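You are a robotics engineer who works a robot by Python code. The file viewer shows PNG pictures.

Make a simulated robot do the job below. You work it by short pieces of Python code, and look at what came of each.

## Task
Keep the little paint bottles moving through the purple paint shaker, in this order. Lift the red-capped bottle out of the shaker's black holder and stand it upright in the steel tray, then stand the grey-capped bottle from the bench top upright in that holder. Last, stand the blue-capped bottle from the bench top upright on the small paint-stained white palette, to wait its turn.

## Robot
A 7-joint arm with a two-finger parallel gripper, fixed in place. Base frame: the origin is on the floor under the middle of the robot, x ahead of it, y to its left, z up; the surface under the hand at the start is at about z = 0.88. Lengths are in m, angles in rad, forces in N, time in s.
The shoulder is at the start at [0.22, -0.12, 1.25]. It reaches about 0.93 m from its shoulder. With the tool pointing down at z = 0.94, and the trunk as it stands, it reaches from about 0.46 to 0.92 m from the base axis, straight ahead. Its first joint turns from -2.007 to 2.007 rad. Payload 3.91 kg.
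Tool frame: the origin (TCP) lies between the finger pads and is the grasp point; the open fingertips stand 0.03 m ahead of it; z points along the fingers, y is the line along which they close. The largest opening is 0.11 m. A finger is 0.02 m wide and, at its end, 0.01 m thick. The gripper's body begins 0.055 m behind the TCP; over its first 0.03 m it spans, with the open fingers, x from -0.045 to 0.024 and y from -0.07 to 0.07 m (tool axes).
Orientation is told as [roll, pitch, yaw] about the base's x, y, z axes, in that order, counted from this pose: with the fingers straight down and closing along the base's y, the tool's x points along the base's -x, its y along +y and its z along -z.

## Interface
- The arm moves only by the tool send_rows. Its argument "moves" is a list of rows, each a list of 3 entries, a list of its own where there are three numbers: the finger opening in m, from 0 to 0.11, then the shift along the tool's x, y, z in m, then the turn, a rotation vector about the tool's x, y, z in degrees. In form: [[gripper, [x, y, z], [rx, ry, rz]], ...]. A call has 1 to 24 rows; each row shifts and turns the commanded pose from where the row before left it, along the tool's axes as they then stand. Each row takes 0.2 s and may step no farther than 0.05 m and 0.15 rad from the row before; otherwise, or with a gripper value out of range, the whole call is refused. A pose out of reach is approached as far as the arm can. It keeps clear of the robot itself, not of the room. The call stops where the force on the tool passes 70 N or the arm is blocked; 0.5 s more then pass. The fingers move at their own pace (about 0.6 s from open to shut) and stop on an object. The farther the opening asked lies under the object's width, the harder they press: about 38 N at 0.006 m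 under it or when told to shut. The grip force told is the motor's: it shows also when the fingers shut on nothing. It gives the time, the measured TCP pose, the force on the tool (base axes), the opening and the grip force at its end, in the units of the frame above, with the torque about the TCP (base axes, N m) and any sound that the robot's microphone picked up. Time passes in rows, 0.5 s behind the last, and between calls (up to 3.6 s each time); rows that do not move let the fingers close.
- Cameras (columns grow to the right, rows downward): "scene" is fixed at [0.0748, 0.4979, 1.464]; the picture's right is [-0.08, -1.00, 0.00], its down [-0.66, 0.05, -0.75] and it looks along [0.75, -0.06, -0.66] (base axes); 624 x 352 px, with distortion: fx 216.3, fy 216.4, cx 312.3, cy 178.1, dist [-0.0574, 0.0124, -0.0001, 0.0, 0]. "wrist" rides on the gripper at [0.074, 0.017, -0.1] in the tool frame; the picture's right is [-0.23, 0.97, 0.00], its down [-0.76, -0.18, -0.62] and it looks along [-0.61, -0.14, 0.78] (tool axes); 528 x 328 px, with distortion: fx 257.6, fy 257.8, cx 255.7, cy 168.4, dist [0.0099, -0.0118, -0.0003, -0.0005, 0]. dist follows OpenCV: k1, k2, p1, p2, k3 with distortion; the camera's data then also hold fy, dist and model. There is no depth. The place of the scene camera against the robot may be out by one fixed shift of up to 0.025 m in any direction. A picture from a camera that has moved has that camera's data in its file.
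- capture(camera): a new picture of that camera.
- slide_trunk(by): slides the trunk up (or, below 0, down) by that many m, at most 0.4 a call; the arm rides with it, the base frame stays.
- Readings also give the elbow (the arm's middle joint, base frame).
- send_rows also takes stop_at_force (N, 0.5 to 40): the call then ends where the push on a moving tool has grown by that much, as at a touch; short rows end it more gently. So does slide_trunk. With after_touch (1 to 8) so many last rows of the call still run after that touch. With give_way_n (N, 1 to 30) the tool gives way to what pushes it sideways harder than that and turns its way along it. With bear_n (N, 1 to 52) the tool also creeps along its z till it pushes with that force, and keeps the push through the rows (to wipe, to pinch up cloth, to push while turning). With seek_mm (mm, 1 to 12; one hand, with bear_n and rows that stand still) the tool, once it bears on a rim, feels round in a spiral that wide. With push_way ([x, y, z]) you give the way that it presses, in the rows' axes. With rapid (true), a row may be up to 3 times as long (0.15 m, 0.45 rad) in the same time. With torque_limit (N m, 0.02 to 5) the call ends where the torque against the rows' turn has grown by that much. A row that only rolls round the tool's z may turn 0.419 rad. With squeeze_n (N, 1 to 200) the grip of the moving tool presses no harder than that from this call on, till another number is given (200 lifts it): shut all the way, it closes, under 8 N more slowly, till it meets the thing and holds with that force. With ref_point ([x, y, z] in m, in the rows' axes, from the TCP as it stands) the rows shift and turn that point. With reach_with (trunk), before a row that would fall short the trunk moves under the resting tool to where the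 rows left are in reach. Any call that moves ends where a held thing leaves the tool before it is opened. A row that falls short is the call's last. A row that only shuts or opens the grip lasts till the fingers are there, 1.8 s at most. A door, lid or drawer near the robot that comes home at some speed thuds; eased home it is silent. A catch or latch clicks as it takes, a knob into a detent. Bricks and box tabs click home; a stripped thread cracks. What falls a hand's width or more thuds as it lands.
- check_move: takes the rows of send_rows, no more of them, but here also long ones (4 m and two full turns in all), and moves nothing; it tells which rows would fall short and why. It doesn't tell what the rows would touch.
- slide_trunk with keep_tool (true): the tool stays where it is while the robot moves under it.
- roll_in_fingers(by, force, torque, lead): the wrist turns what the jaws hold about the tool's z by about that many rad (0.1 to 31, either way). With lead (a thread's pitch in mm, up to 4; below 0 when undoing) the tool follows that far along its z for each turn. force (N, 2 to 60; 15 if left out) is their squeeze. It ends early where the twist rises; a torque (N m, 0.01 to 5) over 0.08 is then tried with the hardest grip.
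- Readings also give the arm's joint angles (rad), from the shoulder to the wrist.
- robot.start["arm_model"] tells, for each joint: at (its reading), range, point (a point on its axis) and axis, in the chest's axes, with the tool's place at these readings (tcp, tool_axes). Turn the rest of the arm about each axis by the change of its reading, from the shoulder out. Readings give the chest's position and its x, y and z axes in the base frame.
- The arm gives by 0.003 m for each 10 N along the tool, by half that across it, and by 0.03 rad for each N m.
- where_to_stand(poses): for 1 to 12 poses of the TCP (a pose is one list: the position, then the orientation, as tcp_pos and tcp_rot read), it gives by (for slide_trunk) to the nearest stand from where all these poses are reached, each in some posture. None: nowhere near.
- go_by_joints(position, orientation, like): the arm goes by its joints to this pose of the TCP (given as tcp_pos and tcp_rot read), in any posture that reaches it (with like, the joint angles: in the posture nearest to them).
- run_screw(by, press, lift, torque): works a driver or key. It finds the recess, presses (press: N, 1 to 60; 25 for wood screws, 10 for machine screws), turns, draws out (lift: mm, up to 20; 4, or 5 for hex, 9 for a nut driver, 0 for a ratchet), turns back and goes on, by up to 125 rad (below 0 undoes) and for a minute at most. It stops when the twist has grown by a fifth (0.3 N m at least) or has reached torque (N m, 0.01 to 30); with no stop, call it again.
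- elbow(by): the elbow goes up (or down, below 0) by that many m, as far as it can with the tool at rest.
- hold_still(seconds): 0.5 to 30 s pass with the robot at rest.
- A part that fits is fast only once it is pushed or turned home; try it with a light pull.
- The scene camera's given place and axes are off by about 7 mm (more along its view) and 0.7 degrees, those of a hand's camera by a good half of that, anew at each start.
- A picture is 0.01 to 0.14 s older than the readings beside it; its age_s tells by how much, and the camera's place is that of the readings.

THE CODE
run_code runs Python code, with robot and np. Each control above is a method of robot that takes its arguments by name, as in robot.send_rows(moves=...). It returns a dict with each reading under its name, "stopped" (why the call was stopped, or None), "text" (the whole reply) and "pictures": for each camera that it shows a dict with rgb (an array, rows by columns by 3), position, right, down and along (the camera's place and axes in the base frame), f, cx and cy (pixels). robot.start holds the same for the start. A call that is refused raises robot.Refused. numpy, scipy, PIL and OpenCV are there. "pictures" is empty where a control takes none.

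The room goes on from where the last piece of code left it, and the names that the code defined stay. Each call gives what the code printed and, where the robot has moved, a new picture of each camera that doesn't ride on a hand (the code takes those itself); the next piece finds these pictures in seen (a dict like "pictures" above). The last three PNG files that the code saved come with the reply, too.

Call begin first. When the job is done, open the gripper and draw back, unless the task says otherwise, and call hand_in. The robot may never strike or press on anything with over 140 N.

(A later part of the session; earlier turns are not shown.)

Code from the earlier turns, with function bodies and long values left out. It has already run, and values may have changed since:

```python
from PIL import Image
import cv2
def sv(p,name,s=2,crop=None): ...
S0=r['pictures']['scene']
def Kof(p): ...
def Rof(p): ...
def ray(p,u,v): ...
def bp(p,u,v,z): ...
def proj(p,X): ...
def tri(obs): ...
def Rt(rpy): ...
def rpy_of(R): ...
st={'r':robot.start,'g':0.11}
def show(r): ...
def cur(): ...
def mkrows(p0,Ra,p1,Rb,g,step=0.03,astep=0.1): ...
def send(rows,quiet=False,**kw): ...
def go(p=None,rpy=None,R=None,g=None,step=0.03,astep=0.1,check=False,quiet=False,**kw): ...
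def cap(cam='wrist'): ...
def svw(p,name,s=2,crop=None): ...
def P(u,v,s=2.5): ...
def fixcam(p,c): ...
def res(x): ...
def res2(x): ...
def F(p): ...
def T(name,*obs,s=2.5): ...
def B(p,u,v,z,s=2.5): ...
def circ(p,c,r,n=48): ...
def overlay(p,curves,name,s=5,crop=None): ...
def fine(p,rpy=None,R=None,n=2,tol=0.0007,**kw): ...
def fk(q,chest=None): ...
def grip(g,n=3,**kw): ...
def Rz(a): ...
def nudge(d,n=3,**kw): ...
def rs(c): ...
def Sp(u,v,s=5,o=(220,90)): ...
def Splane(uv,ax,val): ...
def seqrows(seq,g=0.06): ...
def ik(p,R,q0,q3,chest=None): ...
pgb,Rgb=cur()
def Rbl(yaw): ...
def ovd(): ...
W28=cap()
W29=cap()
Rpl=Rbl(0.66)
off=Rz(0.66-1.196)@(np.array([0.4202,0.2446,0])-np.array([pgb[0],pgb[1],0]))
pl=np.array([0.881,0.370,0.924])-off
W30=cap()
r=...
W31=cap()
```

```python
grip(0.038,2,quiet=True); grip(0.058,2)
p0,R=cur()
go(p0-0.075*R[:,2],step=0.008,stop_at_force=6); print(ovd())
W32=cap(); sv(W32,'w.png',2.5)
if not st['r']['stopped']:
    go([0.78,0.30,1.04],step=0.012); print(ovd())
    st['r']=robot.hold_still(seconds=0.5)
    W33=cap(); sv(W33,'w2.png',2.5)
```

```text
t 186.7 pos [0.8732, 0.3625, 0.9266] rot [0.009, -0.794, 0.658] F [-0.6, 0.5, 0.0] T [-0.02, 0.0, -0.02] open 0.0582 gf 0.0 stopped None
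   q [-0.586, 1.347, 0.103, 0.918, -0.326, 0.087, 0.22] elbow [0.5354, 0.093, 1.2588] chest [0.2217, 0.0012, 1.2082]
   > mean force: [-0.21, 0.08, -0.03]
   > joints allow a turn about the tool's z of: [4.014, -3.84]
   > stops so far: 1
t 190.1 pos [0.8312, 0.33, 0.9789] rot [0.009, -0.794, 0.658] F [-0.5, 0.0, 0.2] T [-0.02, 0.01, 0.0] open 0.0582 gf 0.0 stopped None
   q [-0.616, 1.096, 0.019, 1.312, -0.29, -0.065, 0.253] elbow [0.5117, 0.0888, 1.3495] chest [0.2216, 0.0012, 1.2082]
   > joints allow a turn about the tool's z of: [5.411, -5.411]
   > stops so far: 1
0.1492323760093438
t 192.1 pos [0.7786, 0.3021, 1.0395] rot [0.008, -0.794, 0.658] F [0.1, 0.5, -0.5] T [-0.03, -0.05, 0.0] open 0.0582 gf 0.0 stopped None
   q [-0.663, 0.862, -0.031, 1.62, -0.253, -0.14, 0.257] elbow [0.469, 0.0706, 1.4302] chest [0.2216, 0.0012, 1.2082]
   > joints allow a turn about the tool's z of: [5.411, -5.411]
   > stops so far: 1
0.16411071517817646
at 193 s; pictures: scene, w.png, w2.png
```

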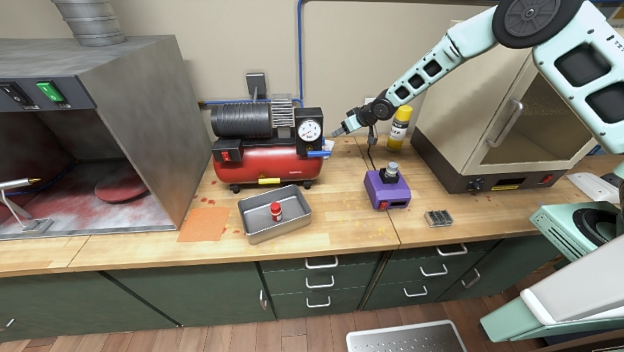

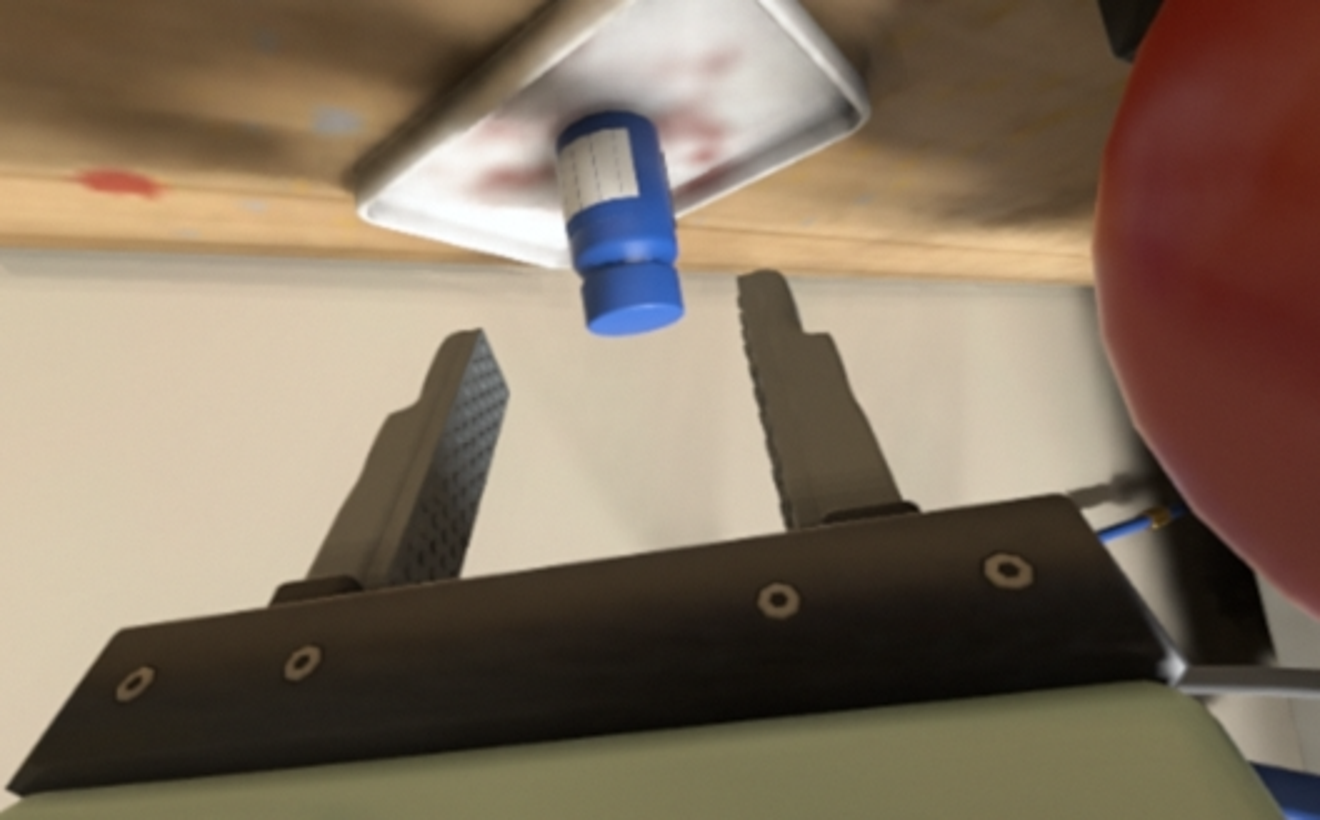

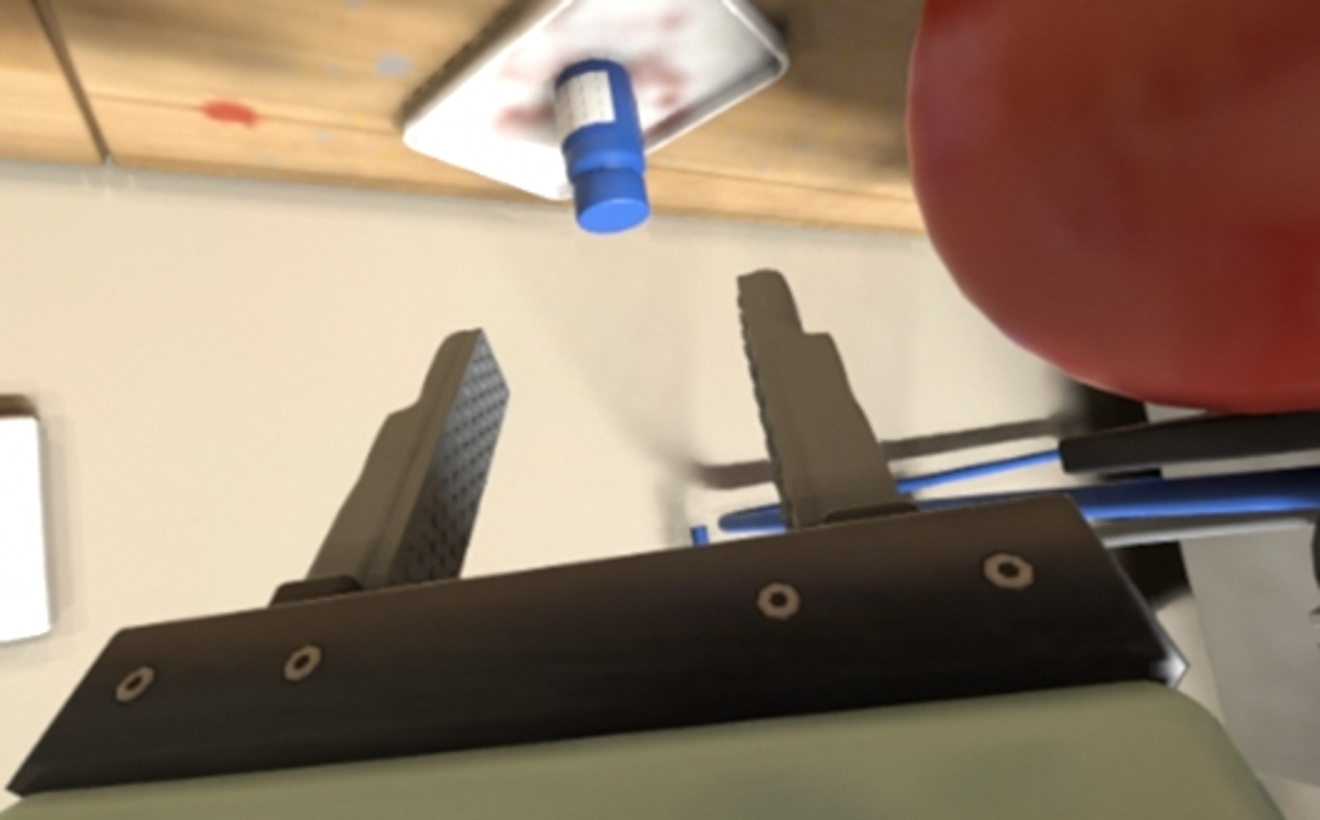

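```python
go([0.75,0.28,1.13],step=0.015,quiet=True); print(ovd())
r=robot.slide_trunk(by=0.04); st['r']=r
go([0.68,0.26,1.19],[0,-0.4,0.6],step=0.012,astep=0.05,g=0.11); print(ovd())
st['r']=robot.hold_still(seconds=0.5)
W34=cap(); sv(W34,'w.png',2.5)
if ovd()>0.13:
    go([0.52,0.25,1.22],[0,-0.1,0.4],step=0.015,astep=0.05); print(ovd())
st['r']=robot.hold_still(seconds=2)
W35=cap(); sv(W35,'w2.png',2.5)
S9=cap('scene'); 
a=cv2.resize(S0['rgb'][80:260,170:490],None,fx=3.5,fy=3.5,interpolation=cv2.INTER_CUBIC); b=cv2.resize(S9['rgb'][80:260,170:490],None,fx=3.5,fy=3.5,interpolation=cv2.INTER_CUBIC)
Image.fromarray(np.vstack([a,b])).save('s.png')
```

```text
0.1663042966209742
t 197.5 pos [0.6784, 0.2629, 1.191] rot [-0.003, -0.404, 0.598] F [0.4, 0.0, 0.2] T [-0.03, 0.0, 0.02] open 0.1101 gf 0.0 stopped None
   q [-0.543, 0.543, 0.232, 1.703, -0.346, 0.529, 0.386] elbow [0.4127, 0.0037, 1.5581] chest [0.2216, -0.0001, 1.2491]
   > joints allow a turn about the tool's z of: [3.491, -4.014]
   > stops so far: 1
0.19851760085593298
t 200.7 pos [0.521, 0.2473, 1.2199] rot [-0.005, -0.095, 0.398] F [0.8, 0.0, 0.4] T [0.0, 0.01, -0.02] open 0.1101 gf 0.0 stopped None
   q [-0.693, 0.349, 0.265, 1.869, -0.19, 0.862, 0.66] elbow [0.339, -0.0065, 1.5946] chest [0.2214, -0.0001, 1.2491]
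   > joints allow a turn about the tool's z of: [2.967, -4.363]
   > stops so far: 1
0.2601673793886738
at 203 s; pictures: scene, w.png, w2.png, s.png
```

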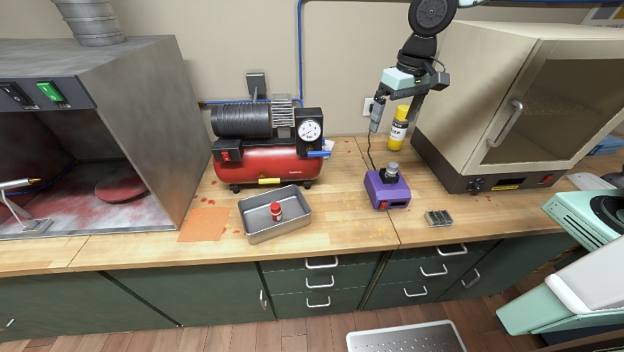

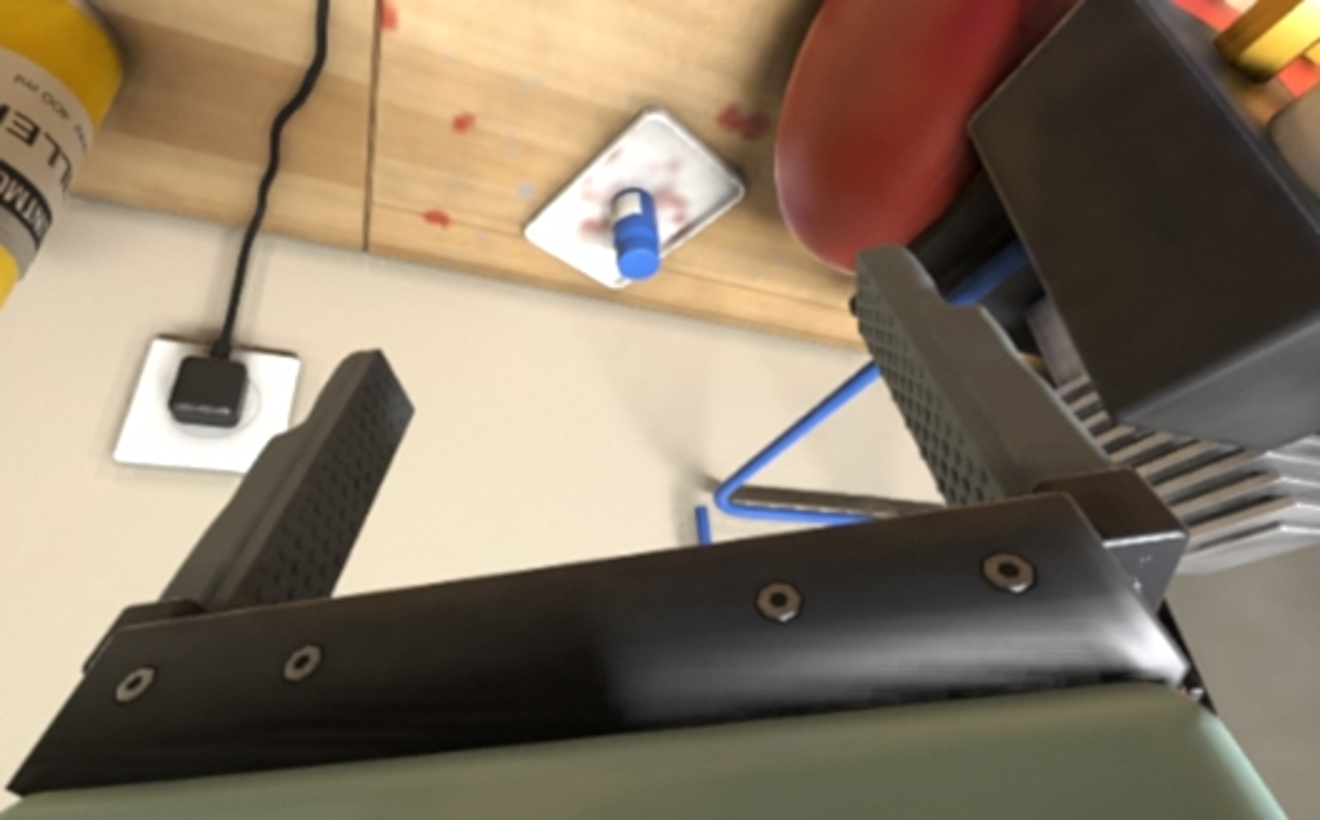

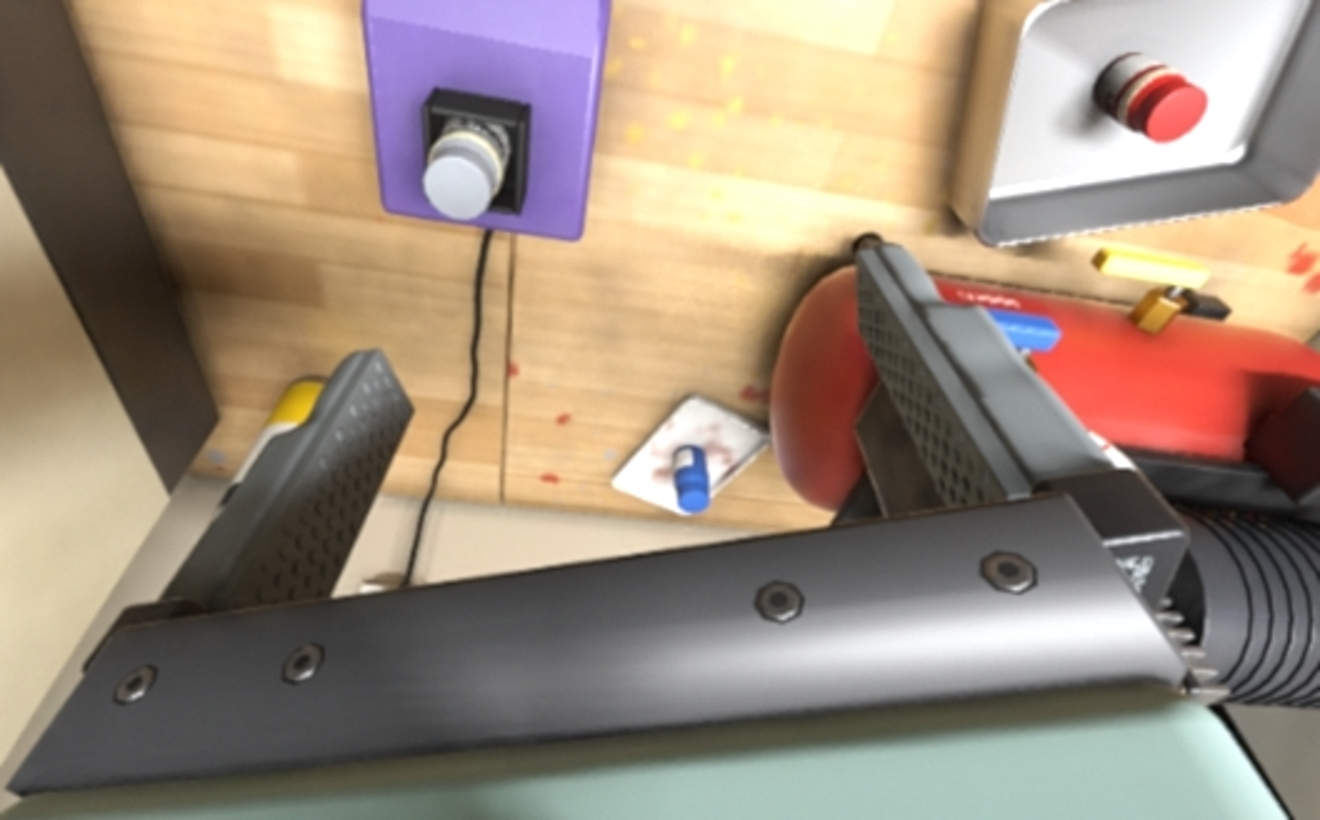

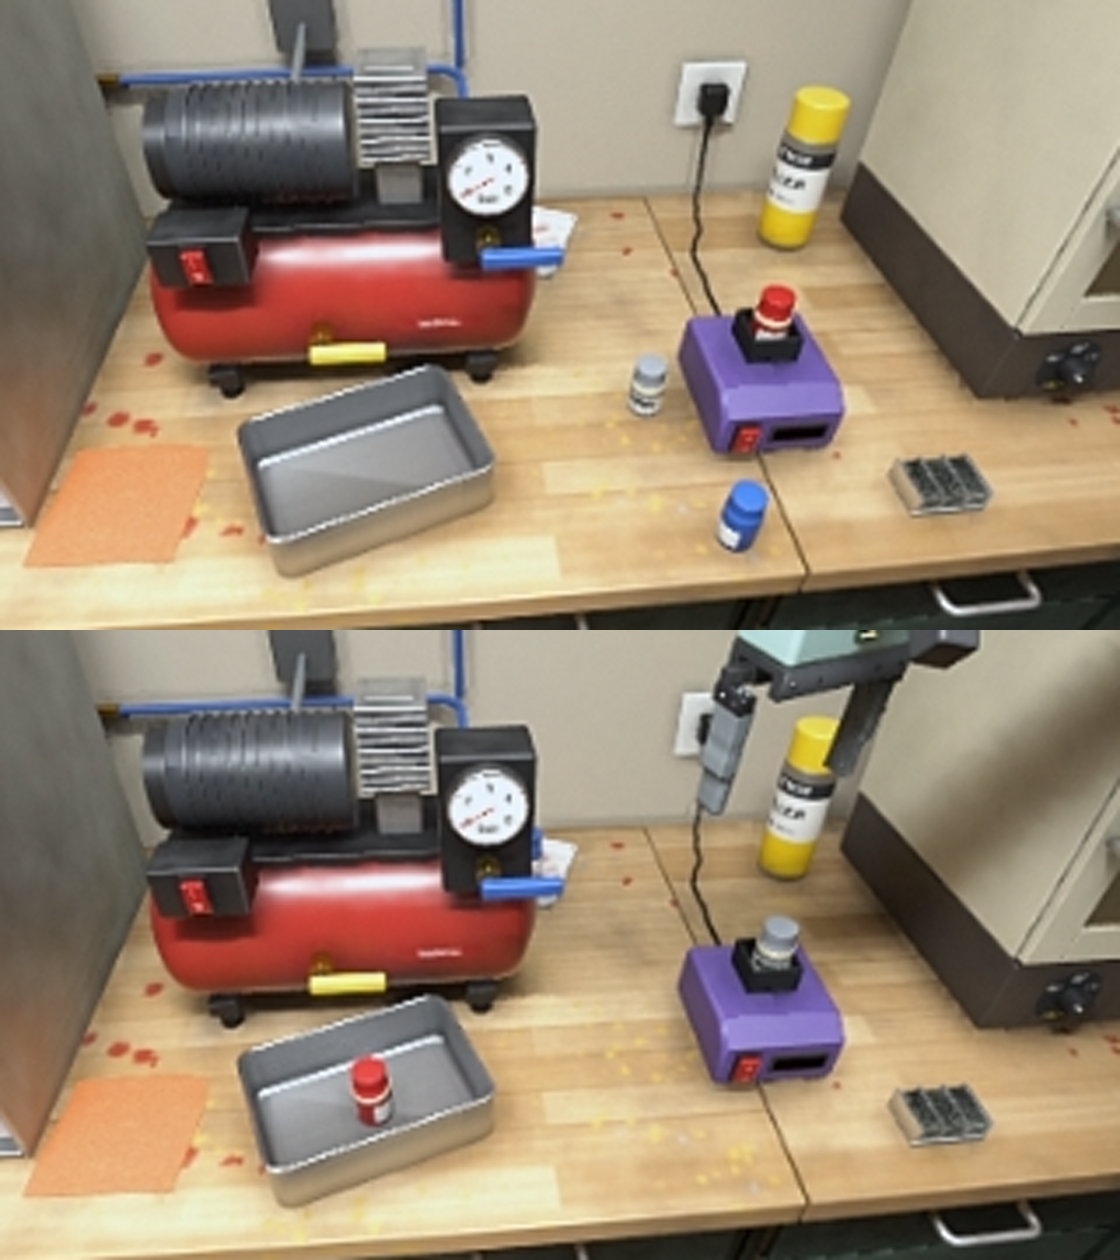

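Request:
hand_in()

```text
Handed in.
```

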